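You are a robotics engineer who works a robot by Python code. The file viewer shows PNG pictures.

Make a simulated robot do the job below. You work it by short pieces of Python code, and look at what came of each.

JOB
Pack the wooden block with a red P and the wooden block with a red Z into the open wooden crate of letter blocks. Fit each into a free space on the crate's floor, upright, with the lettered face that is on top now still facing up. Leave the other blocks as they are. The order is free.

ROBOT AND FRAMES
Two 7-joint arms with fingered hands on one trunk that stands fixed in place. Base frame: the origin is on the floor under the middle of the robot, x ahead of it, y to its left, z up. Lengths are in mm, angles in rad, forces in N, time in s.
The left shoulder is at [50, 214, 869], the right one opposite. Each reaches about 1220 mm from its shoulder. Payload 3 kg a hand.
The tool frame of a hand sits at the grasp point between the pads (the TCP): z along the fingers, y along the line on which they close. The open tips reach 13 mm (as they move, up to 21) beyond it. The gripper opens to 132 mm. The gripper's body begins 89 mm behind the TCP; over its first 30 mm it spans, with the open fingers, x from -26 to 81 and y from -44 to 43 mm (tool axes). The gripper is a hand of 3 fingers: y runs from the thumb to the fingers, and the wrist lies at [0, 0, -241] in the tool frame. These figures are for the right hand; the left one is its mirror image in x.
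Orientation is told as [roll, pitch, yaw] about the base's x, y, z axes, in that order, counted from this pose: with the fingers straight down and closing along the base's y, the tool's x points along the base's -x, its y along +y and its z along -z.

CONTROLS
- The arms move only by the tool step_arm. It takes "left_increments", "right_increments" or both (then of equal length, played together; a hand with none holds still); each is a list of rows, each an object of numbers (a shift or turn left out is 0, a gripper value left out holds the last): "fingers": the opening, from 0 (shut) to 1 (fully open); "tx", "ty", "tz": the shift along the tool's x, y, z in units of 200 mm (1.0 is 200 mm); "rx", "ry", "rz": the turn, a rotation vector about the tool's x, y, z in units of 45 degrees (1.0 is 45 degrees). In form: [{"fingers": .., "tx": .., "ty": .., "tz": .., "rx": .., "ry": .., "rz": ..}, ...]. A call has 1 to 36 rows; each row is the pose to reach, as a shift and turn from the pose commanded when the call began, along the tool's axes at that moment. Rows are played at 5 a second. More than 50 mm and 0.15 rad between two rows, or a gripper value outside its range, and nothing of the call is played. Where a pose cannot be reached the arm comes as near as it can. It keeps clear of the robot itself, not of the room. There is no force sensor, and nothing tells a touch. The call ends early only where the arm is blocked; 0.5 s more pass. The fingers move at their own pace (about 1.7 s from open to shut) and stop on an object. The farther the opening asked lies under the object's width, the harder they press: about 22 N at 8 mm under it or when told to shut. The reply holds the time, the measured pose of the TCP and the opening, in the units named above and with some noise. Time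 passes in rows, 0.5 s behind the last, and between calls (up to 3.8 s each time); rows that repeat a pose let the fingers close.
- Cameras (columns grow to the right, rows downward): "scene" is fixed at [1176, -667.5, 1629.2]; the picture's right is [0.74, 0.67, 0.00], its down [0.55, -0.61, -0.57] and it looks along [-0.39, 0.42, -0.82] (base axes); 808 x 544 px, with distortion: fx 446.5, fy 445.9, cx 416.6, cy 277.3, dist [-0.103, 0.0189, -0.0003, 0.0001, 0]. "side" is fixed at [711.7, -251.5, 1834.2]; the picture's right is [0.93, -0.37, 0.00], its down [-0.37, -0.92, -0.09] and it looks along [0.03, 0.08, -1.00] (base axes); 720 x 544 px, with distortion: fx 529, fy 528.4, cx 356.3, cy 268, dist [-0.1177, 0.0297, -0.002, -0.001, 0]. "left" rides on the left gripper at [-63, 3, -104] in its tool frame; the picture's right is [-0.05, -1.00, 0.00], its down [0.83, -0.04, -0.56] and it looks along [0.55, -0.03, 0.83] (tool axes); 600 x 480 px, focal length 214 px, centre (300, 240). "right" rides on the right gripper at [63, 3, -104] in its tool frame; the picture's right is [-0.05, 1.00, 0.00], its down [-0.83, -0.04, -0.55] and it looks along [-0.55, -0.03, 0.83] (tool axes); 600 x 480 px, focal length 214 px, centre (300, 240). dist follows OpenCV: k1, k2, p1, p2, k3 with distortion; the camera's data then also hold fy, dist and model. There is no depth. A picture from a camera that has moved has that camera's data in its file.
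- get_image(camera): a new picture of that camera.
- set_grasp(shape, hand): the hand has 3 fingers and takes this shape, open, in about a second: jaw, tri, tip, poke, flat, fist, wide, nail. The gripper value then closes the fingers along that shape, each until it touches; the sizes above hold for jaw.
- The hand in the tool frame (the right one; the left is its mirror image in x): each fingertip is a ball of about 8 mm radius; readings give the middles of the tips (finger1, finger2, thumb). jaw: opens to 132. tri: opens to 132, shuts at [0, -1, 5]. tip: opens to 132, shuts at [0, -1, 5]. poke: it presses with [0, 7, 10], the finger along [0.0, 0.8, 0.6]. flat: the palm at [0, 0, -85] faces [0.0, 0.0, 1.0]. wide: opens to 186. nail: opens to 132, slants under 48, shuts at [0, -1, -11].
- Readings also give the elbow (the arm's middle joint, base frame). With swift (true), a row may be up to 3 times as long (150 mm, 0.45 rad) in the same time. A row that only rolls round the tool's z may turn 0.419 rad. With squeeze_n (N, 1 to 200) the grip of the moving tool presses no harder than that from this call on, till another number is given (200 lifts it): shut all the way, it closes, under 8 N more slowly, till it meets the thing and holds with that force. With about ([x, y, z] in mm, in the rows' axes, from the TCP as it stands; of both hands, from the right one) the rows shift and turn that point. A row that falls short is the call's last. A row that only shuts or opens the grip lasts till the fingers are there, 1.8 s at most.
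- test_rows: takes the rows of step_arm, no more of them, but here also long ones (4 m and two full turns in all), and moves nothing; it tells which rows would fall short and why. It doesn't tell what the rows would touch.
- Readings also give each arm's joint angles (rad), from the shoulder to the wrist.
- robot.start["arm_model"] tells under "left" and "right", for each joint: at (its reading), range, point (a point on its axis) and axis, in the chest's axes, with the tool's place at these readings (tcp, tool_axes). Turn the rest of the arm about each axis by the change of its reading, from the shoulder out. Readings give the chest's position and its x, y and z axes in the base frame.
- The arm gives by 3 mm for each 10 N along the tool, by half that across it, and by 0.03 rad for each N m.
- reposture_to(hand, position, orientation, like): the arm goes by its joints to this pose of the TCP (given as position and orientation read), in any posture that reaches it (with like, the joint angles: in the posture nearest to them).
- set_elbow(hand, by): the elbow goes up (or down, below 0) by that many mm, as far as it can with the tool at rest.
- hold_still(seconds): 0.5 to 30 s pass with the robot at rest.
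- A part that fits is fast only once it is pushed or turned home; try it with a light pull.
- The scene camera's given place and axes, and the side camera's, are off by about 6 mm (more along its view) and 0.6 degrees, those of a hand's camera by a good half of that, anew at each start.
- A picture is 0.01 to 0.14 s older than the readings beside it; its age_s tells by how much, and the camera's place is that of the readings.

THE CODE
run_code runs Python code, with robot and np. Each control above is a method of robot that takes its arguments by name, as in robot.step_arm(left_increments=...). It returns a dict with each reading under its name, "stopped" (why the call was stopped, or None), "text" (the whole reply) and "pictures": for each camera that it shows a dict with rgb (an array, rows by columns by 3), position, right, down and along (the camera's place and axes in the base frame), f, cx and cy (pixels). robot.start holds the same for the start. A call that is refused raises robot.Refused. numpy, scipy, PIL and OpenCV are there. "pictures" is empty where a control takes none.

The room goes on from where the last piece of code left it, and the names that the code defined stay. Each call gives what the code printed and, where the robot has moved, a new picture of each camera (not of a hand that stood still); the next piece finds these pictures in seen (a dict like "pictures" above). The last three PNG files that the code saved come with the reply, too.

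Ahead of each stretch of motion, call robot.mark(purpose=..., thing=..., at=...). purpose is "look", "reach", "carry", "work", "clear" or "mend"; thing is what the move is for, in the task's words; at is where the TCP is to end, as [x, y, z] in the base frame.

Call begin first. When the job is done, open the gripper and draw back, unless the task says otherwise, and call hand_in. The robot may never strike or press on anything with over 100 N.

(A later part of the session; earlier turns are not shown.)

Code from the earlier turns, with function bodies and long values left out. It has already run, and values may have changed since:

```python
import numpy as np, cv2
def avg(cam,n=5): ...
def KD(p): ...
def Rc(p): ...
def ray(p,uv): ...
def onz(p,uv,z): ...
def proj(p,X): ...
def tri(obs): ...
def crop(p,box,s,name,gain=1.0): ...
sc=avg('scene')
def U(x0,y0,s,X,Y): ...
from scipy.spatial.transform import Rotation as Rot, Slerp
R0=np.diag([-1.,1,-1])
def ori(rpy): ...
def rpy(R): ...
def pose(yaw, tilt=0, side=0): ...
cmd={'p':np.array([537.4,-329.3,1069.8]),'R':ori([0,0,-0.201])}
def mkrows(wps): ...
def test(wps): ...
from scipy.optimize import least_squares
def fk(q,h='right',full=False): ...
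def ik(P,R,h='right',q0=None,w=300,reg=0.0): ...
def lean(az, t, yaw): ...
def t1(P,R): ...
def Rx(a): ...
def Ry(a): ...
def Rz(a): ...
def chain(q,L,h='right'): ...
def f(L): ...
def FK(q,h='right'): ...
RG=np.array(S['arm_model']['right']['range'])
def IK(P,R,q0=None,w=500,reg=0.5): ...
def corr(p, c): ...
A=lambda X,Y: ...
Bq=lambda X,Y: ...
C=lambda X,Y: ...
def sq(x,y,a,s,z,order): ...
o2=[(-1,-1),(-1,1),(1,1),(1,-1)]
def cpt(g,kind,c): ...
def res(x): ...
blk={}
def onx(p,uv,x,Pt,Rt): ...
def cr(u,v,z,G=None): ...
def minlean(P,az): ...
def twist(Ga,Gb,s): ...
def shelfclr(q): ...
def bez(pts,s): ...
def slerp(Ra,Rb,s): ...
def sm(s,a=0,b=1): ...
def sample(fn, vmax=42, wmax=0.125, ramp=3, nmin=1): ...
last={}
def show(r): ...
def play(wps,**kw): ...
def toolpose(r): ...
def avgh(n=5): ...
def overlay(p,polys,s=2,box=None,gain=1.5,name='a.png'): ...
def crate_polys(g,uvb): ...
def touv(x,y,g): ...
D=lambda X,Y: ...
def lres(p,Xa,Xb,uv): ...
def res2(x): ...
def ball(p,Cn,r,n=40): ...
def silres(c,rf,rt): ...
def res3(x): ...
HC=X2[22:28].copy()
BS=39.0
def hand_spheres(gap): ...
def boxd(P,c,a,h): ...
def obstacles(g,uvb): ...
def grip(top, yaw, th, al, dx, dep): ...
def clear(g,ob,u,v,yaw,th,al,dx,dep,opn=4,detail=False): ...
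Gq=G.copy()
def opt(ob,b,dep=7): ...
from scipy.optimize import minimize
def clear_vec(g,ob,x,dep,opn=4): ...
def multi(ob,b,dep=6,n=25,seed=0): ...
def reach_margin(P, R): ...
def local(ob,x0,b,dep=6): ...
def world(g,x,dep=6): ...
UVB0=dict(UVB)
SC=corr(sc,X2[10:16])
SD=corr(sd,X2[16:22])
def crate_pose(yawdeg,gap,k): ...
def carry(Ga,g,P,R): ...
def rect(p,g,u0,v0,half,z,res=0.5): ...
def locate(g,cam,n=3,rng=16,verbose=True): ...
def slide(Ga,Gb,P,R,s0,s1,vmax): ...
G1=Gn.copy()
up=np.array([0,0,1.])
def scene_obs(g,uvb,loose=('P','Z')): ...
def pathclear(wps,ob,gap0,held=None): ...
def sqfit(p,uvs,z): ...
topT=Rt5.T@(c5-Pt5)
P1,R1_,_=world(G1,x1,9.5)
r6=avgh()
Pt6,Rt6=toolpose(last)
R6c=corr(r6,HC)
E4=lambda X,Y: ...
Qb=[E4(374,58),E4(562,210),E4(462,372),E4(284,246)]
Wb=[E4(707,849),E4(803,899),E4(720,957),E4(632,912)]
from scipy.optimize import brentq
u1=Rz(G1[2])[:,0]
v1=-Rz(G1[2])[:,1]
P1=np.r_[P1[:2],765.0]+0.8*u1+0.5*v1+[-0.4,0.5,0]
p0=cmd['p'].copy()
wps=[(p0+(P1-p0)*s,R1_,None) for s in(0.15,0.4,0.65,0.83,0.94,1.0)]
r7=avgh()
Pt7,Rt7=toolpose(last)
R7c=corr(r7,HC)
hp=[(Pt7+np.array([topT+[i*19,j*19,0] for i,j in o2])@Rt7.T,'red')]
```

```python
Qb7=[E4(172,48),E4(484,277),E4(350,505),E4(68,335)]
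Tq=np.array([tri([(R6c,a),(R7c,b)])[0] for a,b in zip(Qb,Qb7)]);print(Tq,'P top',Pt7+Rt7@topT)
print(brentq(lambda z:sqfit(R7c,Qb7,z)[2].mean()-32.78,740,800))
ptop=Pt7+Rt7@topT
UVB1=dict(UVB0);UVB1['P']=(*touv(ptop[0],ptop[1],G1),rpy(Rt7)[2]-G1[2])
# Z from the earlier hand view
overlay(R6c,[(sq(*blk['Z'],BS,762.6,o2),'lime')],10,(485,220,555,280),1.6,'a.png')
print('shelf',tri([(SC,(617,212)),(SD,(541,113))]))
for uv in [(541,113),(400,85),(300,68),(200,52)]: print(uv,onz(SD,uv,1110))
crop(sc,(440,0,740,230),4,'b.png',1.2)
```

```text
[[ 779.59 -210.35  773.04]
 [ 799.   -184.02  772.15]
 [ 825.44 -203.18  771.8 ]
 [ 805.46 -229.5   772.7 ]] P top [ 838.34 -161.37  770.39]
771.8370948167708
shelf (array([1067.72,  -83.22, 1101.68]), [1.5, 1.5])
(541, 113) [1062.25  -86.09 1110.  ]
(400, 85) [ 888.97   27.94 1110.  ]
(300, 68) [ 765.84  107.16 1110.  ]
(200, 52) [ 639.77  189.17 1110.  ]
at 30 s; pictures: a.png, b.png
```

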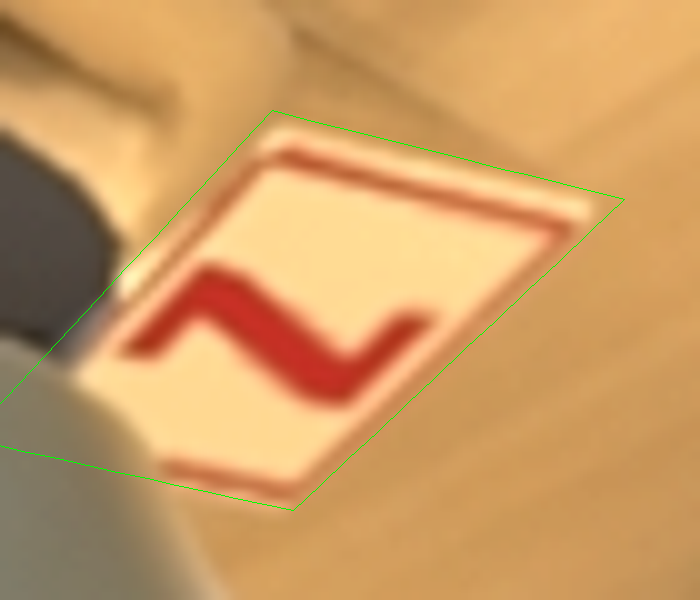

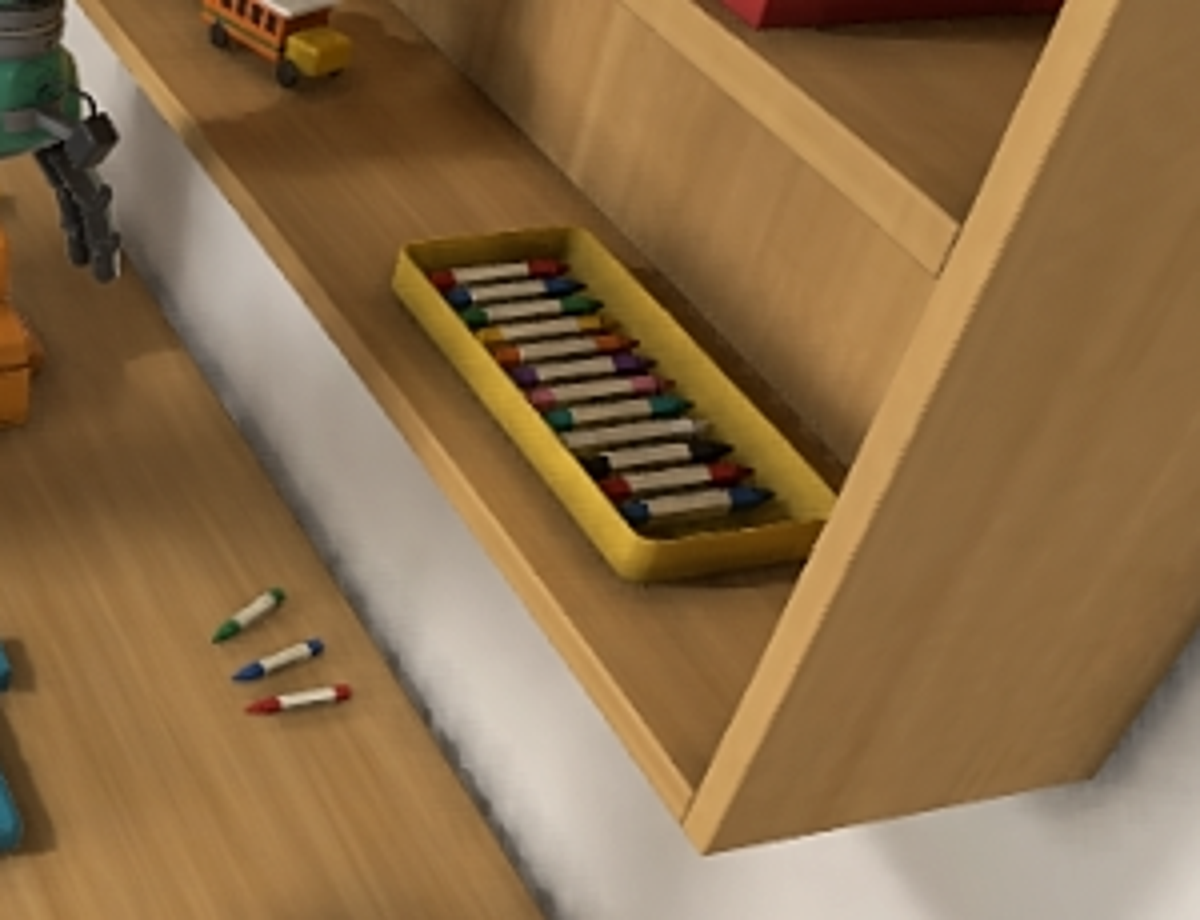

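```python
SH=np.array([1068,-85,1097.]);BS=38.3;G1[7]=771.7-BS;G1[6]=762.6-BS;ZTOP=762.6
edgepts=np.array([[s*a+(1-s)*b for a,b in zip(o2[i],o2[(i+1)%4])]+[0] for i in range(4) for s in np.linspace(0,1,8,endpoint=False)])*BS/2
RL=ori([0,0,-0.201]);PL=np.array([520.5,111.6,1043.8])
LS=np.vstack([np.linspace([x,30*s,-90,12],[x,60*s,-48,12],5) for x,s in((12,1),(-12,1),(0,-1))]+[np.linspace([x,60*s,-48,12],[x,75*s,5,9],5) for x,s in((12,1),(-12,1),(0,-1))]+[[[0,-20,-112,32],[0,20,-112,32],[-63,3,-104,22],[50,0,-120,22],[0,0,-170,42],[0,0,-240,55]]])
LC=PL+LS[:,:3]@RL.T
def leftclr(q):
    pts=FK(q)[2];pts=np.vstack([np.linspace(a,b,5) for a,b in zip(pts[:-1],pts[1:])])
    d=np.linalg.norm(pts[:,None]-LC[None],axis=2)-LS[:,3];return round(d.min()),pts[d.min(1).argmin()].round()
def IKq1(P,R,q1,q0):
    def f(z):
        p,r,_=FK(np.r_[q1,z]);return np.r_[p-P,500*Rot.from_matrix(r@R.T).as_rotvec()]
    s=least_squares(f,q0[1:],bounds=(RG[1:,0],RG[1:,1]));return np.r_[q1,s.x],np.linalg.norm(s.fun)
for th,al in((26,-3.5),(23,-6),(26,-8)):
  Pz,Rzz,_=grip(np.array([*blk['Z'][:2],ZTOP]),np.degrees(blk['Z'][2]),th,al,0,6)
  for dz in(0,25):
    for q1 in(-0.55,-0.45,-0.35,-0.25,-0.15,-0.05):
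        q,e=IKq1(Pz+dz*up,Rzz,q1,np.array([0,.45,0,.1,-.2,.3,-1]))
        if e<1: print(th,al,dz,q,shelfclr(q)[0],leftclr(q))
```

```text
26 -3.5 0 [-0.55  0.45  0.13  0.12 -0.28  0.29 -0.95] 96 (62, array([ 530.,  -16., 1109.]))
26 -3.5 0 [-0.45  0.45  0.06  0.13 -0.27  0.29 -0.9 ] 96 (71, array([ 534.,  -23., 1113.]))
26 -3.5 0 [-0.35  0.45 -0.01  0.13 -0.25  0.29 -0.86] 96 (78, array([ 537.,  -29., 1115.]))
26 -3.5 0 [-0.25  0.45 -0.08  0.13 -0.23  0.3  -0.83] 97 (84, array([ 556.,  -29., 1110.]))
26 -3.5 0 [-0.15  0.46 -0.15  0.12 -0.22  0.31 -0.8 ] 98 (90, array([ 557.,  -36., 1106.]))
26 -3.5 0 [-0.05  0.46 -0.22  0.1  -0.21  0.32 -0.77] 99 (96, array([ 557.,  -44., 1098.]))
26 -3.5 25 [-0.55  0.44  0.13  0.12 -0.28  0.31 -0.95] 81 (68, array([ 527.,  -18., 1125.]))
26 -3.5 25 [-0.45  0.44  0.06  0.13 -0.27  0.3  -0.91] 81 (77, array([ 531.,  -24., 1130.]))
26 -3.5 25 [-0.35  0.44 -0.01  0.13 -0.24  0.3  -0.88] 81 (83, array([ 551.,  -24., 1129.]))
26 -3.5 25 [-0.25  0.44 -0.08  0.13 -0.22  0.31 -0.84] 82 (88, array([ 553.,  -30., 1127.]))
26 -3.5 25 [-0.15  0.44 -0.15  0.11 -0.2   0.32 -0.81] 83 (93, array([ 554.,  -37., 1123.]))
26 -3.5 25 [-0.05  0.45 -0.22  0.1  -0.19  0.33 -0.79] 84 (98, array([ 554.,  -45., 1115.]))
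23 -6 0 [-0.55  0.46  0.15  0.1  -0.17  0.31 -1.05] 99 (72, array([ 536.,  -26., 1104.]))
23 -6 0 [-0.45  0.46  0.08  0.11 -0.17  0.31 -1.  ] 98 (81, array([ 540.,  -33., 1110.]))
23 -6 0 [-0.35  0.45  0.01  0.12 -0.15  0.31 -0.96] 99 (89, array([ 543.,  -40., 1112.]))
23 -6 0 [-0.25  0.46 -0.06  0.11 -0.14  0.31 -0.93] 99 (96, array([ 545.,  -47., 1111.]))
23 -6 0 [-0.15  0.46 -0.13  0.11 -0.12  0.32 -0.89] 100 (103, array([ 546.,  -55., 1107.]))
23 -6 0 [-0.05  0.47 -0.2   0.09 -0.12  0.33 -0.86] 101 (110, array([ 564.,  -56., 1097.]))
23 -6 25 [-0.55  0.45  0.15  0.1  -0.18  0.33 -1.05] 85 (77, array([ 533.,  -27., 1121.]))
23 -6 25 [-0.45  0.45  0.08  0.11 -0.17  0.32 -1.01] 85 (86, array([ 537.,  -34., 1126.]))
23 -6 25 [-0.35  0.44  0.01  0.11 -0.15  0.32 -0.97] 85 (94, array([ 540.,  -41., 1128.]))
23 -6 25 [-0.25  0.44 -0.06  0.11 -0.13  0.32 -0.94] 86 (100, array([ 542.,  -48., 1127.]))
23 -6 25 [-0.15  0.45 -0.13  0.1  -0.11  0.33 -0.9 ] 87 (106, array([ 561.,  -48., 1121.]))
23 -6 25 [-0.05  0.46 -0.2   0.09 -0.1   0.34 -0.87] 88 (111, array([ 561.,  -57., 1114.]))
26 -8 0 [-0.55  0.44  0.16  0.14 -0.2   0.26 -1.03] 113 (79, array([ 530.,  -32., 1117.]))
26 -8 0 [-0.45  0.44  0.08  0.15 -0.19  0.25 -0.99] 113 (87, array([ 534.,  -38., 1122.]))
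26 -8 0 [-0.35  0.44  0.01  0.16 -0.17  0.25 -0.95] 113 (93, array([ 554.,  -38., 1119.]))
26 -8 0 [-0.25  0.44 -0.06  0.16 -0.15  0.25 -0.92] 113 (98, array([ 556.,  -43., 1119.]))
26 -8 0 [-0.15  0.44 -0.13  0.15 -0.12  0.26 -0.88] 114 (103, array([ 556.,  -49., 1116.]))
26 -8 0 [-0.05  0.44 -0.2   0.13 -0.11  0.27 -0.85] 115 (109, array([ 556.,  -56., 1110.]))
26 -8 25 [-0.55  0.43  0.16  0.14 -0.21  0.27 -1.03] 99 (86, array([ 545.,  -29., 1131.]))
26 -8 25 [-0.45  0.43  0.08  0.15 -0.19  0.26 -0.99] 99 (93, array([ 548.,  -34., 1135.]))
26 -8 25 [-0.35  0.42  0.01  0.16 -0.17  0.26 -0.96] 100 (99, array([ 551.,  -39., 1137.]))
26 -8 25 [-0.25  0.42 -0.06  0.16 -0.14  0.26 -0.93] 100 (103, array([ 552.,  -44., 1136.]))
26 -8 25 [-0.15  0.43 -0.13  0.15 -0.11  0.27 -0.9 ] 101 (107, array([ 569.,  -43., 1127.]))
26 -8 25 [-0.05  0.43 -0.2   0.13 -0.09  0.28 -0.87] 102 (111, array([ 569.,  -50., 1122.]))
at 30 s; pictures: none, as the robot has not moved
```

```python
OB=obstacles(Gq,UVB1);Gq[6:9]=G1[6:9];OB=obstacles(Gq,UVB1);ob2={k:OB[k] for k in('far','-u','V','U','Y')}
c,x2=local(ob2,[31,154,-58,26,-6,0],[(28,75),(140,185),(-64,-50),(26,26.01),(-6.01,-6),(0,.01)],dep=6.5);print(c,x2,clear(Gq,ob2,*x2,6.5,detail=True))
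yz=np.degrees(blk['Z'][2])
Pz,Rzz,gz=grip(np.array([*blk['Z'][:2],ZTOP]),yz,26,-6,0,6.5);print(Pz,gz)
def armclear(wps,q):
    out=[]
    for p,R,g in wps:
        q,e,er=IK(p,R,q0=q,reg=3);out.append(f'{shelfclr(q)[0]}/{leftclr(q)[0]}'+('!' if e>1 else ''))
    return ' '.join(out),q
Zpre=Pz+38*up+18*pose(yz)[:,0]
p0,Ra=cmd['p'].copy(),cmd['R'].copy()
rise=[(p0+d*up,Ra,None) for d in(6,18,34)]
pa=rise[-1][0]
def fn(s):
    p=bez([pa,pa+45*up,pa+[0,15,65],(835,-50,862),(845,30,850),Zpre+[-12,0,35],Zpre],s)
    R=slerp(Ra,pose(yz,29,-11),sm(s,.1,.7));R=slerp(R,Rzz,sm(s,.72,1))
    return p,R,(43+15*sm(s,.25,.6))/132
toZ=sample(fn,vmax=26,ramp=1)
allw=rise+toZ+[(Zpre+(Pz-Zpre)*s,Rzz,None) for s in(.3,.6,1)]
print(len(allw),pathclear(allw,scene_obs(G1,UVB1,('Z',)),43));print(armclear(allw,np.array(last['right_joint angles'])));print(test(allw));print(np.array([w[0] for w in allw]))
```

```text
4.610678552614127 [ 31.11 154.85 -56.92  26.01  -6.     0.  ] {'far': 4.6, '-u': 4.6, 'V': 4.6, 'Y': 7.9}
[896.46  41.63 752.81] 38.398548752342585
18 P:2 P:4 near:10 near:14 near:20 near:24 near:26 near:28 near:30 near:22 near:15 near:10 near:18 near:19 +u:15 near:12 Z:10 Z:9
('205/236 201/237 196/238 192/239 183/237 180/237 176/221 169/199 161/179 151/158 139/135 123/116 105/101 90/95 91/98 96/100 100/101 108/103', array([-0.05,  0.45, -0.21,  0.12, -0.16,  0.29, -0.81]))
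every row is in reach
right fingertips at the last pose, as now bent (base frame): [[893.0, 70.0, 745.0], [914.0, 65.0, 756.0], [893.0, 16.0, 746.0]]
[[ 838.94 -161.74  771.  ]
 [ 838.94 -161.74  783.  ]
 [ 838.94 -161.74  799.  ]
 [ 838.93 -161.04  811.46]
 [ 838.8  -151.11  833.9 ]
 [ 838.79 -129.83  846.49]
 [ 839.3  -105.47  851.79]
 [ 840.46  -80.59  853.36]
 [ 842.37  -55.72  852.48]
 [ 845.24  -31.1   849.49]
 [ 849.38   -7.06  844.2 ]
 [ 855.34   15.63  835.77]
 [ 863.9    34.69  822.35]
 [ 874.36   44.74  802.37]
 [ 878.92   45.69  790.81]
 [ 884.18   44.47  779.41]
 [ 889.44   43.25  768.01]
 [ 896.46   41.63  752.81]]
at 30 s; pictures: scene, side
```

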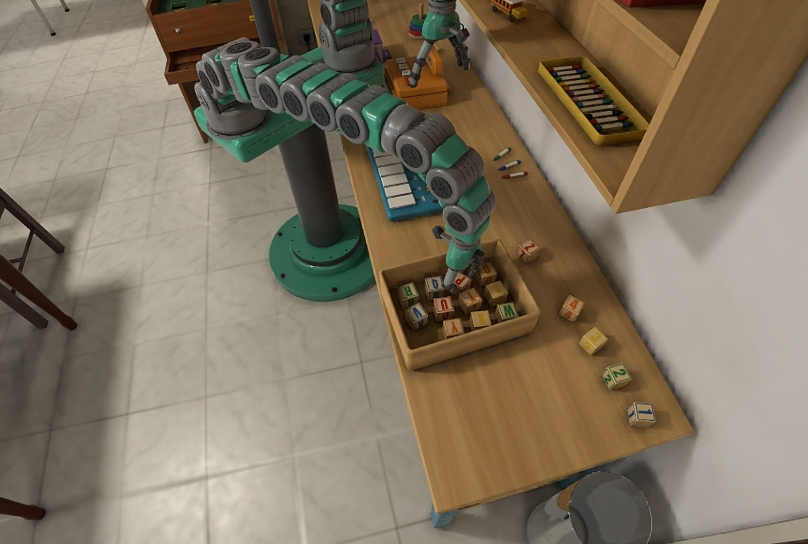

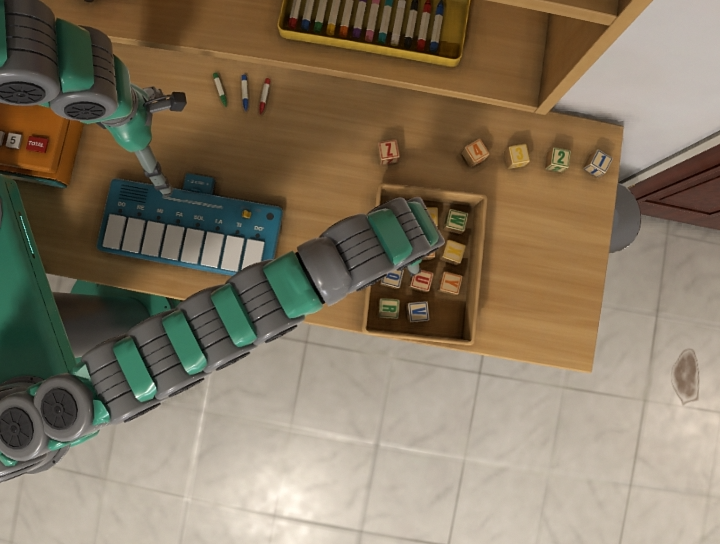

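```python
def fn(s):
    p=bez([pa,pa+45*up,pa+[0,15,70],(835,-50,870),(845,38,860),Zpre+[-12,3,35],Zpre],s)
    R=slerp(Ra,pose(yz,29,-11),sm(s,.1,.7));R=slerp(R,Rzz,sm(s,.72,1))
    return p,R,(43 if s<.3 else 60)/132
toZ=sample(fn,vmax=26,ramp=1)
print(pathclear(toZ,scene_obs(G1,UVB1,('Z',)),43));print(armclear(toZ,np.array(last['right_joint angles'])))
robot.mark(purpose='clear',thing='wooden block with a red P',at=[float(x) for x in pa])
r=play([(p0,Ra,43/132)]+rise)
if r['right_finger_gap']>41 and not r['stopped']:
    robot.mark(purpose='reach',thing='wooden block with a red Z',at=[float(x) for x in Pz])
    r=play(toZ)
    q=np.array(last['right_joint angles']);print(shelfclr(q),leftclr(q))
    r8=avgh();Pt8,Rt8=toolpose(last);R8c=corr(r8,HC)
    overlay(R8c,[(sq(*blk['Z'],BS,ZTOP,o2),'lime')],8,(220,130,380,270),1.6)
    locate(G1,'side');locate(G1,'scene')
```

```text
near:14 near:21 near:27 near:31 near:34 near:35 near:28 near:20 near:15 near:21 near:20 near:15
('192/239 183/237 180/237 175/220 167/198 157/177 147/157 134/132 119/113 101/99 89/94 91/98', array([-0.05,  0.41, -0.22,  0.15, -0.1 ,  0.29, -0.81]))
stopped None t 31.5 pos [837.2, -163.4, 798.9] cmd [ 838.94 -161.74  799.  ] gap 42.0
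 ori err [0.003, 0.001, -0.003] tips [[11.6, 29.0, 5.2], [-11.9, 29.5, 5.0], [0.1, -30.5, 3.7]] q [0.056, 0.463, -0.08, 0.031, 0.031, 0.541, -1.536]
stopped None t 34.2 pos [879.9, 44.9, 792.2] cmd [878.92  45.69 790.81] gap 59.0
 ori err [-0.003, 0.006, -0.002] tips [[12.3, 38.2, 4.5], [-12.0, 37.5, 5.7], [0.4, -39.0, 3.7]] q [-0.014, 0.419, -0.248, 0.138, -0.096, 0.298, -0.803]
(90, array([ 735.94,   35.93, 1048.88])) (101, array([ 621.,  -10., 1116.]))
side {'R': (0.0, 0.0, 0.93), 'Q': (0.0, -0.5, 0.96), 'O': (0.0, 0.0, 0.94), 'V': (0.0, 0.0, 0.94), 'U': (0.0, 0.0, 0.96), 'T': (0.0, -0.5, 0.95), 'S': (0.0, -0.5, 0.91), 'Y': (0.0, 0.0, 0.96), 'X': (0.0, -0.5, 0.97), 'W': (0.0, 0.0, 0.96)}
  crate at [ 868.74 -210.41] 61.6 expected [ 868.91 -210.5 ] 61.6 max resid 0.3
scene {'R': (0.0, 0.0, 0.94), 'Q': (0.0, -0.5, 0.89), 'O': (0.0, -0.5, 0.93), 'V': (0.0, 0.0, 0.94), 'U': (0.0, 0.0, 0.91), 'T': (0.0, 0.0, 0.9), 'S': (0.0, 0.0, 0.93), 'Y': (0.0, 0.0, 0.92), 'X': (-0.5, 0.0, 0.95), 'W': (0.0, 0.0, 0.94)}
  crate at [ 868.8 -210.5] 61.6 expected [ 868.91 -210.5 ] 61.6 max resid 0.4
at 34 s; pictures: scene, right, side, a.png
```

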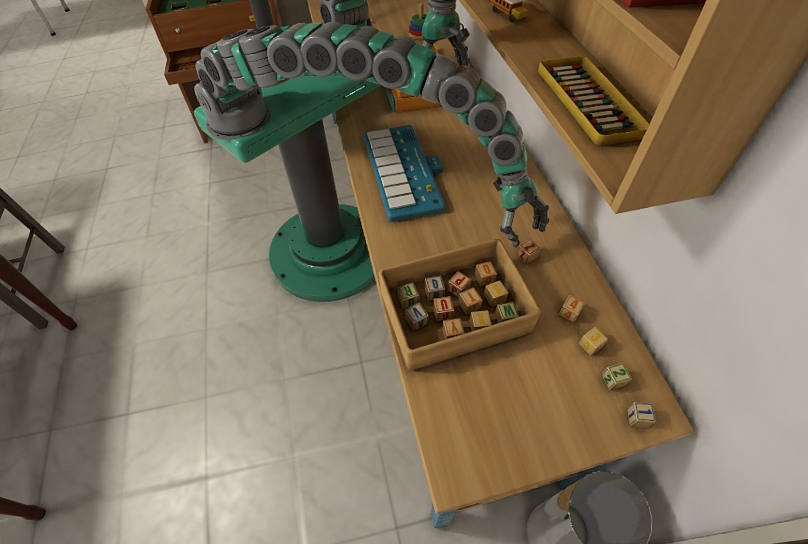

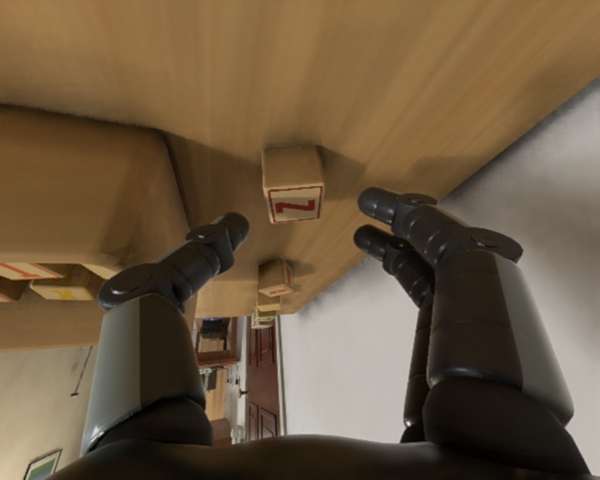

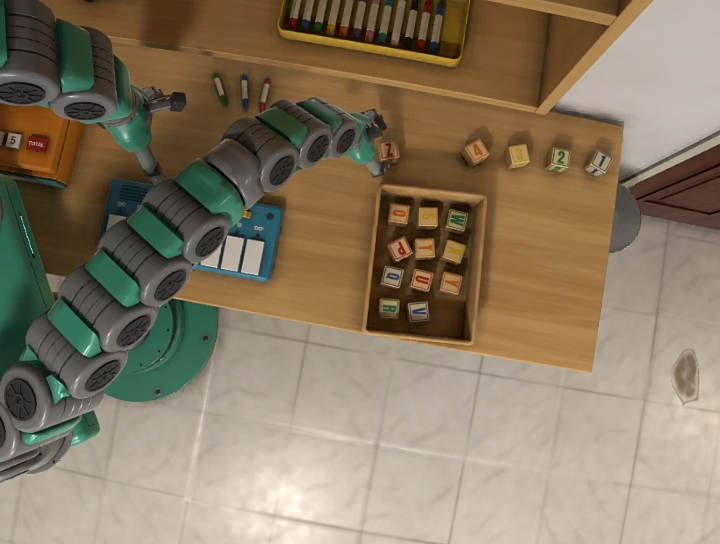

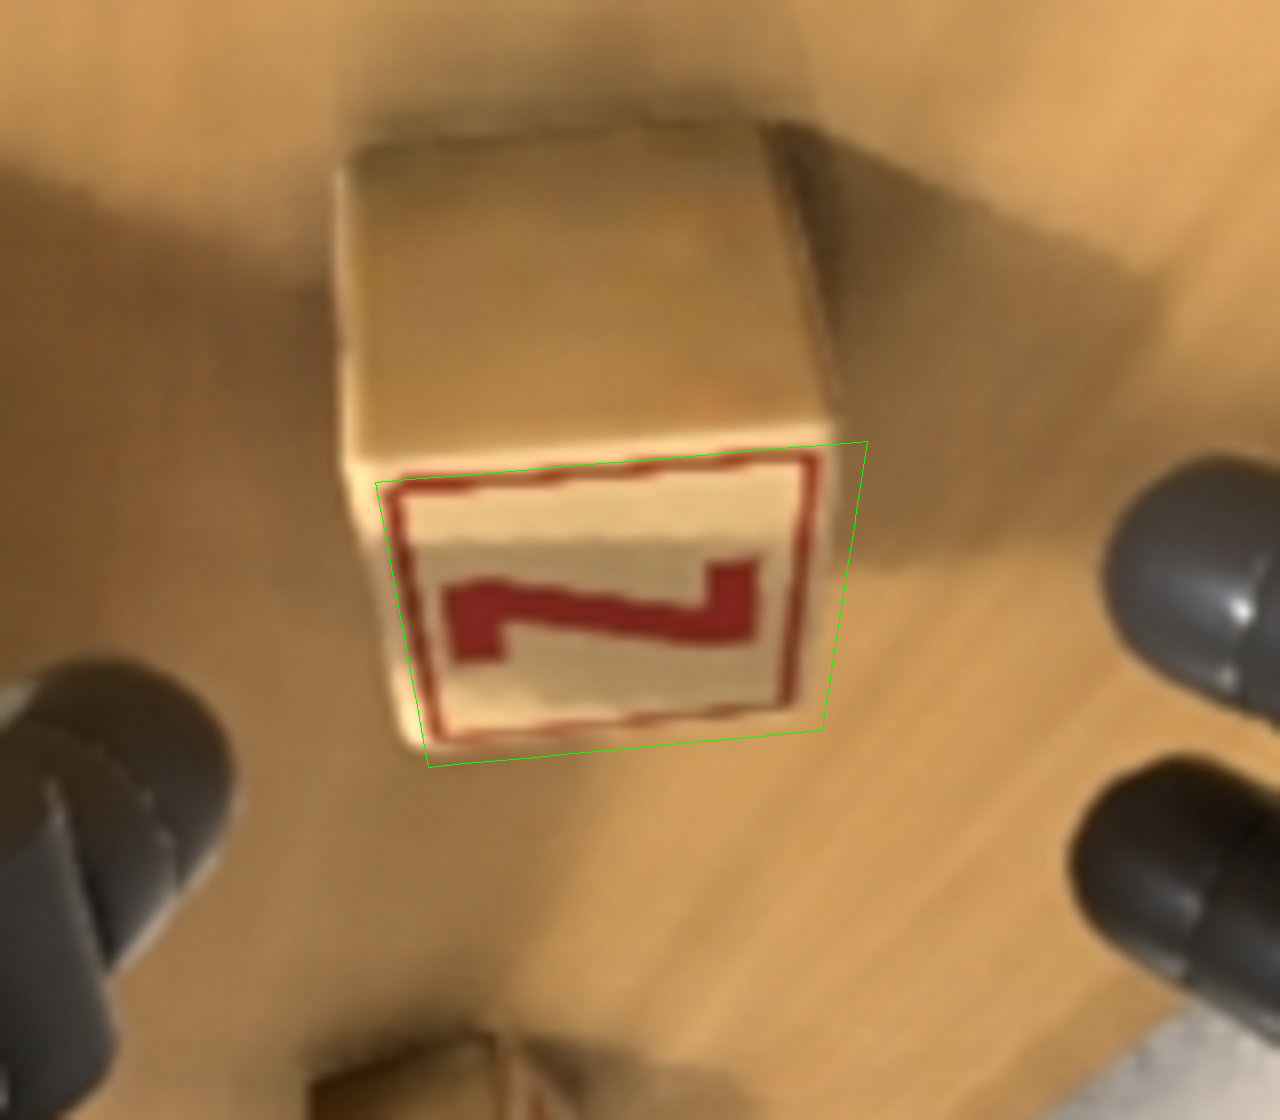

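```python
Zb8=[U(220,130,8,*t) for t in((392,489),(812,457),(787,705),(440,739))]
Zb6=[U(485,220,10,*t) for t in((275,155),(572,229),(297,494))]
print([tri([(R8c,a),(R6c,b)]) for a,b in zip(Zb8,Zb6)])
z=brentq(lambda z:sqfit(R8c,Zb8,z)[2][[0,2]].mean()-32.78,740,800);print(z,sqfit(R8c,Zb8,z))
c,ya,sides=sqfit(R8c,Zb8,762.3);print(c,np.degrees(ya),sides,blk['Z'])
blk['Z']=(c[0],c[1],ya);yz=np.degrees(ya)
Pz,Rzz,gz=grip(np.array([c[0],c[1],762.3]),yz,26,-6,0,7);Pz=Pz-[0.5,-0.4,0.8];print(Pz)
p0,Ra=cmd['p'].copy(),cmd['R'].copy()
wps=[(p0+(Pz-p0)*s,slerp(Ra,Rzz,s),None) for s in(.2,.55,.85,1)]
print(pathclear(wps,scene_obs(G1,UVB1,('Z',)),60))
robot.mark(purpose='reach',thing='wooden block with a red Z',at=[float(x) for x in Pz])
r=play(wps)
r9=avgh();Pt9,Rt9=toolpose(last);R9c=corr(r9,HC)
overlay(R9c,[(sq(*blk['Z'],BS,762.3,o2),'lime')],8,(220,150,380,290),1.6)
```

```text
[(array([877.86,  27.67, 762.91]), [1.3, 1.3]), (array([885.47,  59.79, 762.94]), [1.2, 1.2]), (array([917.81,  52.91, 762.71]), [1.3, 1.3])]
762.9358889568219 (array([895.88,  40.16, 762.94]), np.float64(-0.22130813942615002), array([32.75, 32.33, 32.81, 32.98]))
[896.64  40.04 762.3 ] -12.680022361011236 [32.97 32.55 33.02 33.2 ] (np.float64(898.3136341294264), np.float64(41.00669137415448), np.float64(-0.22754231246806217))
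[894.28  41.05 751.21]
near:12 Z:10 Z:10 Z:10
stopped None t 35.3 pos [894.6, 41.2, 750.6] cmd [894.28  41.05 751.21] gap 59.0
 ori err [0.002, 0.002, 0.002] tips [[12.3, 38.2, 4.5], [-12.0, 37.5, 5.7], [0.4, -39.0, 3.7]] q [-0.009, 0.454, -0.239, 0.117, -0.145, 0.293, -0.808]
at 35 s; pictures: scene, right, side, a.png
```

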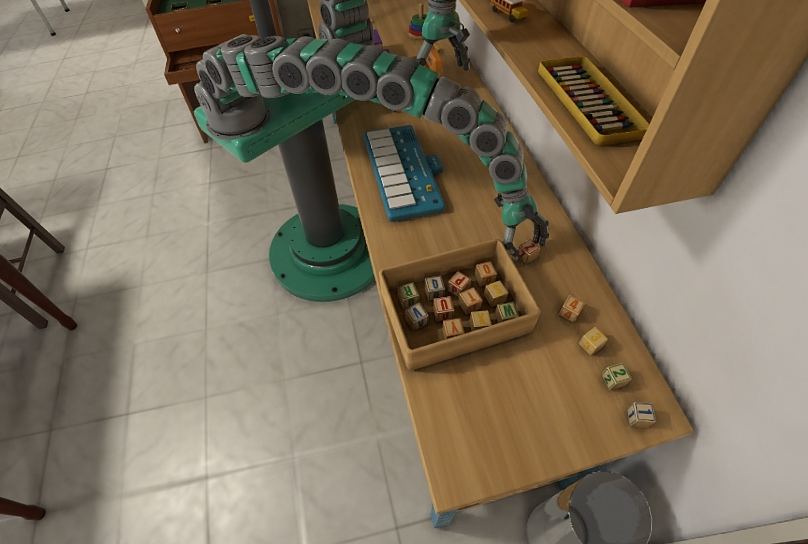

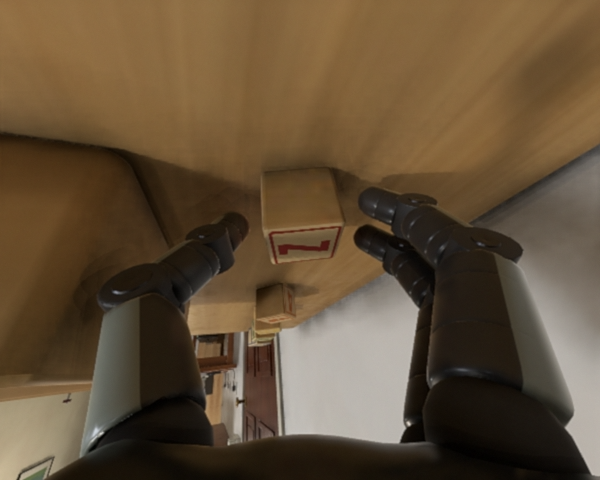

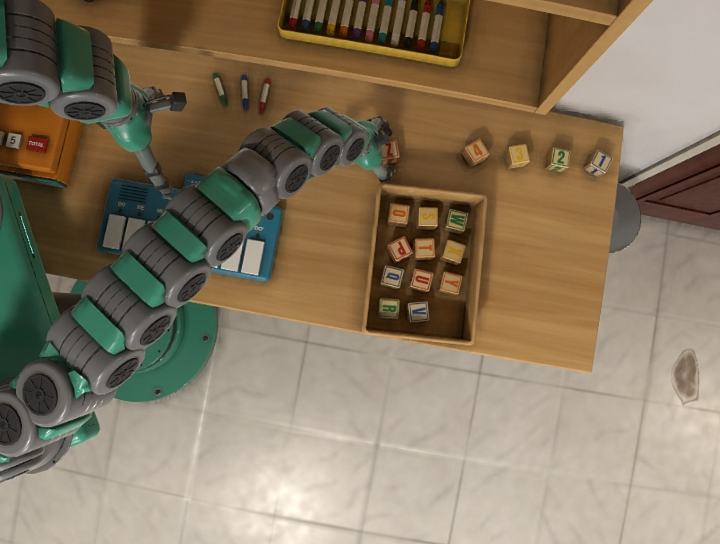

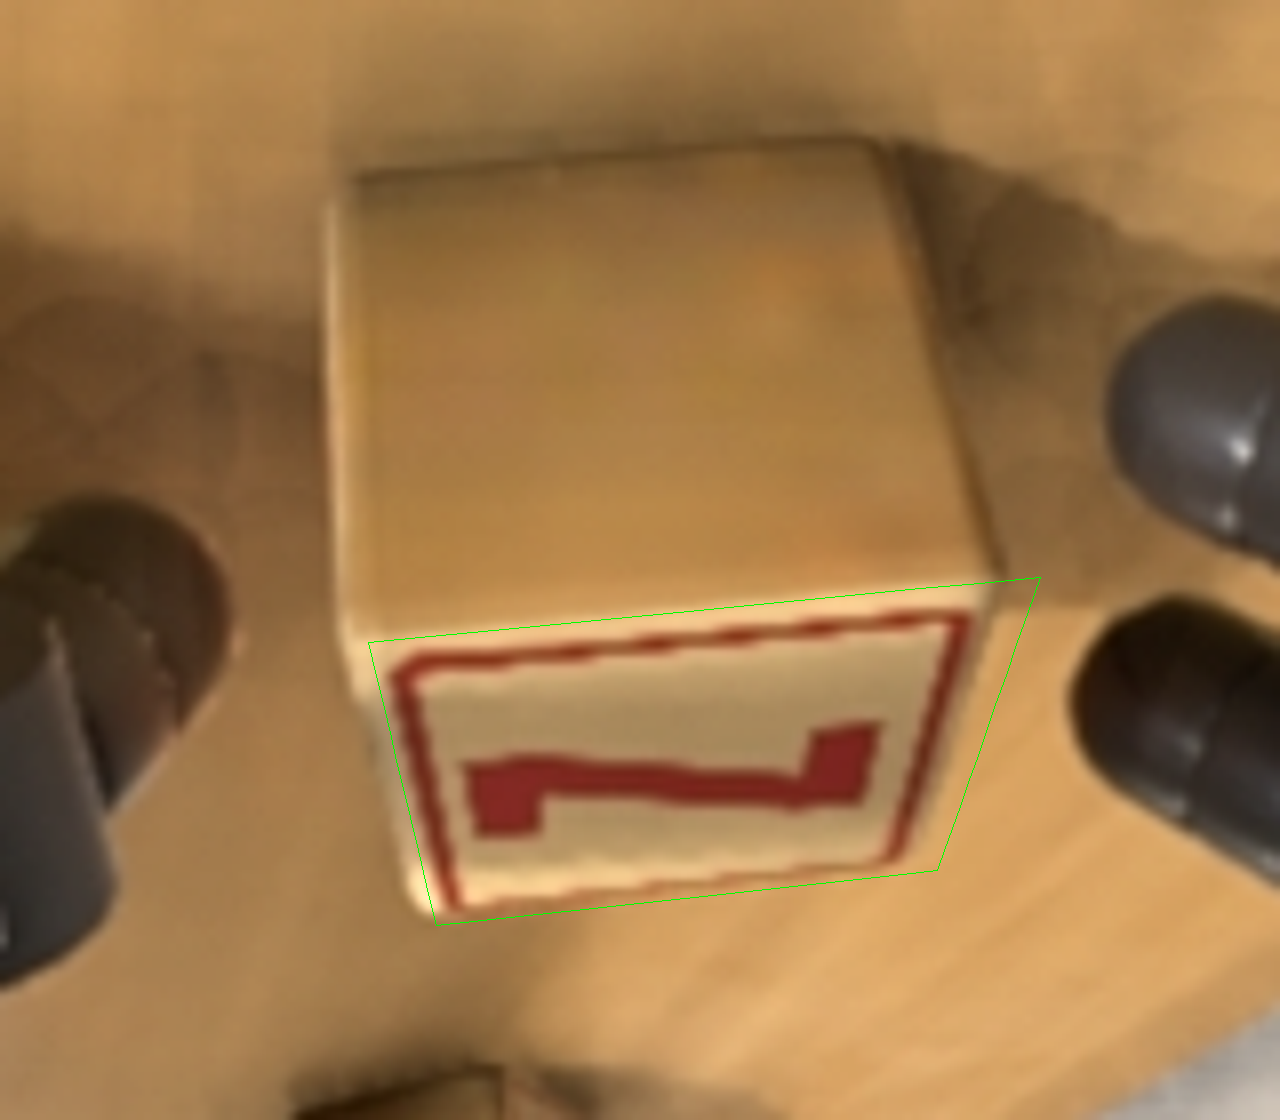

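```python
robot.mark(purpose='reach',thing='wooden block with a red Z',at=[float(x) for x in cmd['p']])
r=play([(cmd['p'],cmd['R'],0.0)],squeeze_n=12)
r10=avgh();Pt10,Rt10=toolpose(last);R10c=corr(r10,HC)
overlay(R10c,[(sq(*blk['Z'],BS,762.3,o2),'lime')],8,(220,150,380,290),1.6)
```

```text
stopped None t 37.0 pos [894.6, 41.4, 750.6] cmd [894.28  41.05 751.21] gap 35.9
 ori err [0.001, -0.0, 0.001] tips [[12.5, 27.1, 5.0], [-12.1, 26.4, 5.1], [-0.4, -27.4, 3.7]] q [-0.009, 0.454, -0.239, 0.117, -0.145, 0.291, -0.808]
at 37 s; pictures: scene, right, side, a.png
```

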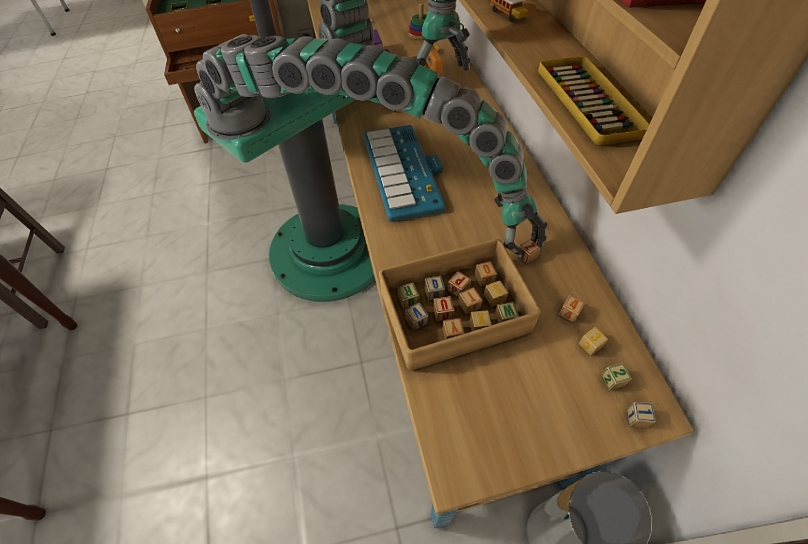

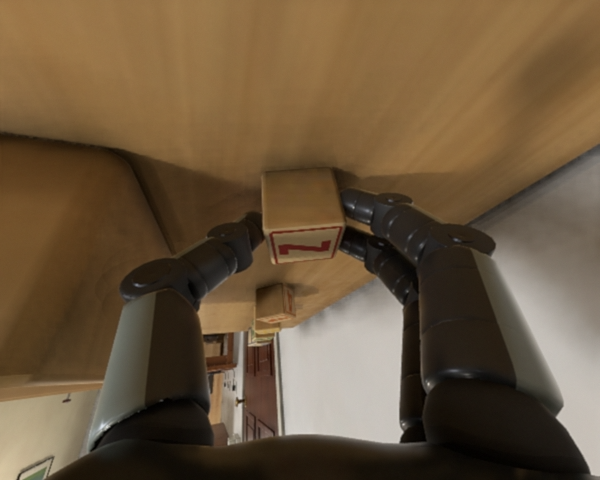

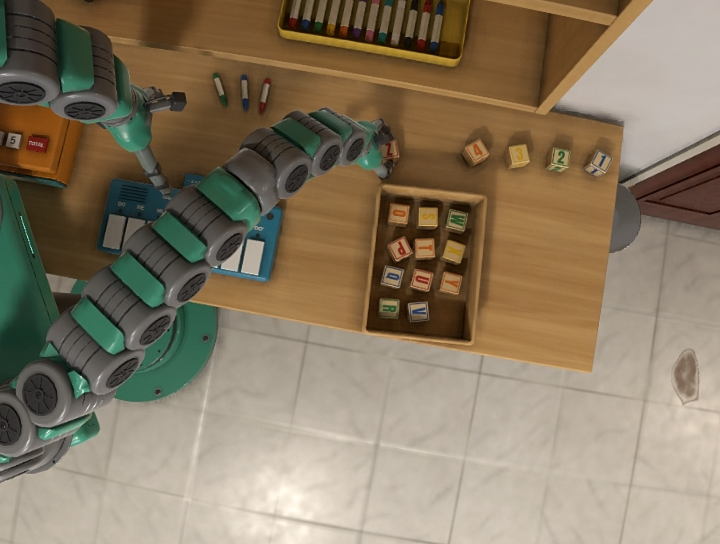

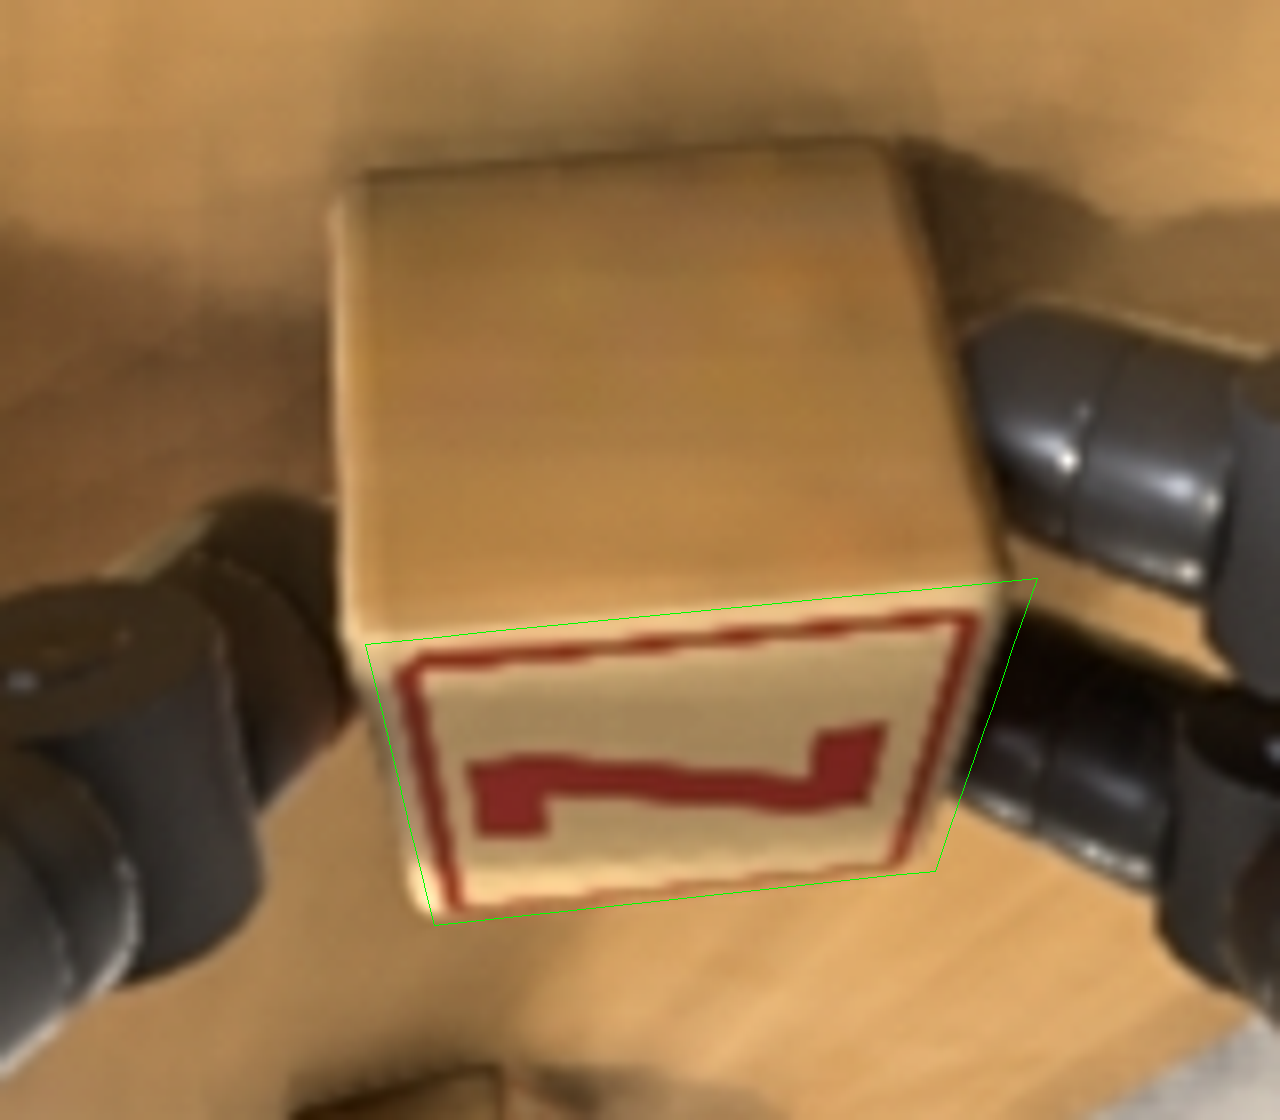

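```python
Zb10=[U(220,150,8,*t) for t in((405,668),(970,617),(897,861),(457,908))]
cz,yaz,sides=sqfit(R10c,Zb10,762.6);print(cz,np.degrees(yaz),sides)
topZ=Rt10.T@(cz-Pt10);RbZ=Rt10.T@Rz(yaz);print(topZ)
heldZ=np.vstack([(edgepts-[0,0,d])@RbZ.T+topZ for d in(0,19,BS)])
def place(u,v,yaw,g,zt):
    Rb=Rz(np.radians(yaw)+g[2]-np.pi/2);R=Rb@RbZ.T;return cr(u,v,zt,g)-R@topZ,R
ob2w={k:o for k,o in obstacles(G1,UVB1).items() if k in('far','-u','V','U','Y','R')}
def cv2_(x,gap=42):
    P,R=place(*x,G1,771.5);Sx=hand_spheres(gap);C_=P+Sx[:,:3]@R.T;H=P+heldZ@R.T;out=[]
    for k,o in ob2w.items():
        d=boxd(C_,*o)-Sx[:,3];out+=[d[:25].min(),d[25:50].min(),d[50:75].min(),d[75:].min(),boxd(H,*o).min()]
    return np.array(out)
r_=minimize(lambda z:-z[3],[31,155,-57,0],method='SLSQP',constraints=dict(type='ineq',fun=lambda z:cv2_(z[:3])-z[3]),options=dict(eps=0.05));x2=r_.x[:3];print(r_.x);print(list(ob2w));print(cv2_(x2).reshape(-1,5))
P2,R2_=place(*x2,G1,771.5);P2pre=P2+55*up;print(P2)
p0,Ra=cmd['p'].copy(),cmd['R'].copy()
def fn(s):
    p=bez([p0,p0+[-8,2,55],(810,55,830),(760,0,915),(830,-200,895),P2pre+[0,10,70],P2pre+35*up,P2pre],s)
    a=sm(s,.3,.88);R=Rz(a*(rpy(R2_@Ra.T@R0)[2]))@Ra
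    return p,slerp(R,R2_,sm(s,.85,1)),None
wps=sample(fn,vmax=32,ramp=2)
print(len(wps),pathclear(wps,obstacles(G1,UVB1),38,heldZ));print(armclear(wps,np.array(last['right_joint angles'])));print(test(wps+[(P2,R2_,None)]));print(np.array([w[0] for w in wps]))
```

```text
[896.16  39.36 762.6 ] -12.91981433002723 [32.91 32.24 32.84 32.65]
[ -7.04  -0.59 -10.04]
[ 30.75 154.51 -56.35   4.2 ]
['far', '-u', 'R', 'V', 'U', 'Y']
[[ 16.23   4.2   62.82  54.17  22.35]
 [ 49.99  32.09   4.2   39.43   4.2 ]
 [ 97.45 111.46  33.09  60.65  66.76]
 [ 46.43  54.59   4.2   54.88   5.32]
 [ 50.92  69.66  63.59  34.2   49.96]
 [  6.12  28.7   71.45  56.81  34.04]]
[ 864.59 -330.03  759.5 ]
19 +u:13 near:10 near:17 near:20 near:11 near:18 near:28 near:35 near:40 near:43 near:48 near:57 near:67 -u:77 -u:58 -u:37 -u:12 -u:5 -u:4
('105/105 99/103 96/94 103/92 117/103 137/121 154/134 169/143 182/154 193/165 201/178 208/193 214/209 220/228 226/245 233/257 245/265 252/269 253/268', array([ 0.26,  0.44, -0.2 ,  0.08, -0.37,  0.47,  0.07]))
every row is in reach
right fingertips at the last pose, as now bent (base frame): [[890.0, -318.0, 752.0], [892.0, -339.0, 762.0], [838.0, -336.0, 753.0]]
[[ 891.78   41.53  761.22]
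 [ 882.1    42.14  779.43]
 [ 862.7    38.56  803.28]
 [ 843.78   26.54  824.57]
 [ 829.41    5.97  842.61]
 [ 820.77  -20.28  856.55]
 [ 816.88  -49.32  866.69]
 [ 816.42  -79.52  873.75]
 [ 818.39 -110.12  878.34]
 [ 821.93 -139.54  880.8 ]
 [ 826.44 -167.51  881.56]
 [ 831.61 -194.43  880.88]
 [ 837.27 -220.54  878.84]
 [ 843.27 -246.02  875.3 ]
 [ 849.57 -271.14  869.82]
 [ 856.26 -296.79  860.87]
 [ 862.65 -321.33  843.48]
 [ 864.5  -329.4   824.82]
 [ 864.59 -330.03  814.5 ]]
at 37 s; pictures: scene, side
```

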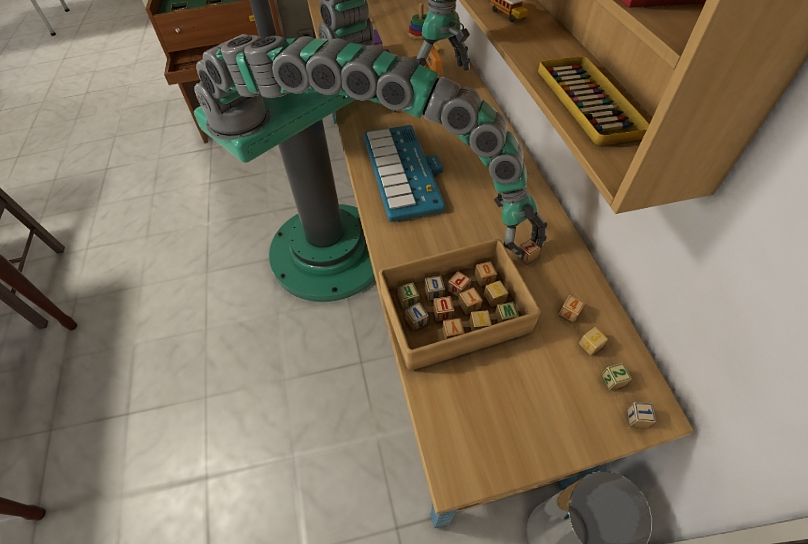

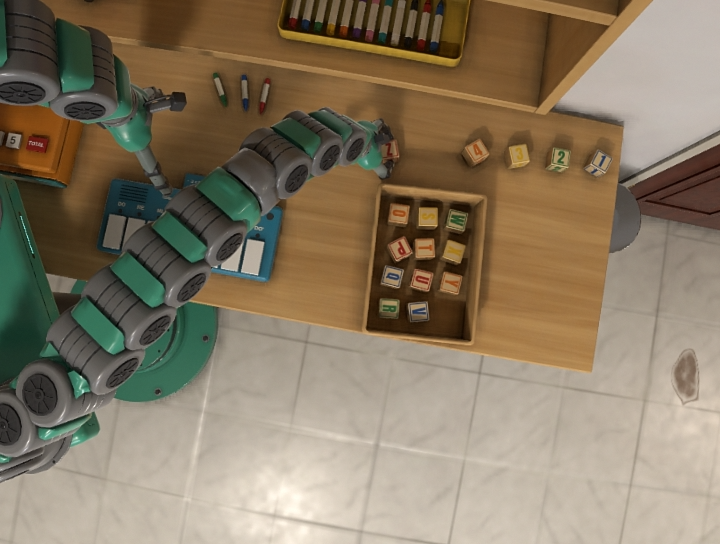

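```python
P2pre=P2+62*up+9*u1
def fn(s):
    p=bez([p0,p0+[-4,5,65],(812,66,835),(758,10,920),(830,-200,890),P2pre+[0,10,62],P2pre+30*up,P2pre],s)
    a=sm(s,.3,.88);R=Rz(a*(rpy(R2_@Ra.T@R0)[2]))@Ra
    return p,slerp(R,R2_,sm(s,.85,1)),None
wps=sample(fn,vmax=32,ramp=2)
print(len(wps),pathclear(wps,obstacles(G1,UVB1),38,heldZ));print(armclear(wps,np.array(last['right_joint angles'])));tt=test(wps+[(P2,R2_,None)]);print(tt)
if tt.startswith('every'):
    robot.mark(purpose='carry',thing='wooden block with a red Z',at=[float(x) for x in P2])
    r=play(wps)
    r11=avgh();Pt11,Rt11=toolpose(last);R11c=corr(r11,HC)
    hp=[(Pt11+(np.array([[i*BS/2,j*BS/2,0] for i,j in o2])@RbZ.T+topZ)@Rt11.T,'red')]
    G1[9]=BS
    overlay(R11c,crate_polys(G1,UVB1)+hp,3,(80,0,540,380),2.2)
    crop(r11,(80,0,540,380),3,'b.png',2.2)
```

```text
19 +u:14 near:13 near:22 +u:27 near:21 near:21 near:31 near:37 near:41 near:43 near:47 near:55 near:65 near:77 -u:67 -u:47 -u:24 -u:14 -u:13
('105/105 96/103 90/93 94/88 107/97 128/114 146/128 161/137 174/148 186/160 194/173 201/188 207/204 212/222 218/239 224/251 234/259 243/263 244/263', array([ 0.24,  0.45, -0.2 ,  0.06, -0.38,  0.48,  0.06]))
every row is in reach
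right fingertips at the last pose, as now bent (base frame): [[890.0, -318.0, 752.0], [892.0, -339.0, 762.0], [838.0, -336.0, 753.0]]
stopped None t 41.2 pos [869.2, -323.3, 821.4] cmd [ 868.87 -322.11  821.5 ] gap 35.4
 ori err [0.002, 0.003, 0.003] tips [[12.5, 27.1, 5.0], [-11.6, 24.4, 5.8], [-0.2, -25.8, 4.5]] q [0.278, 0.454, -0.218, 0.054, -0.368, 0.489, 0.056]
at 41 s; pictures: scene, right, side, a.png, b.png
```

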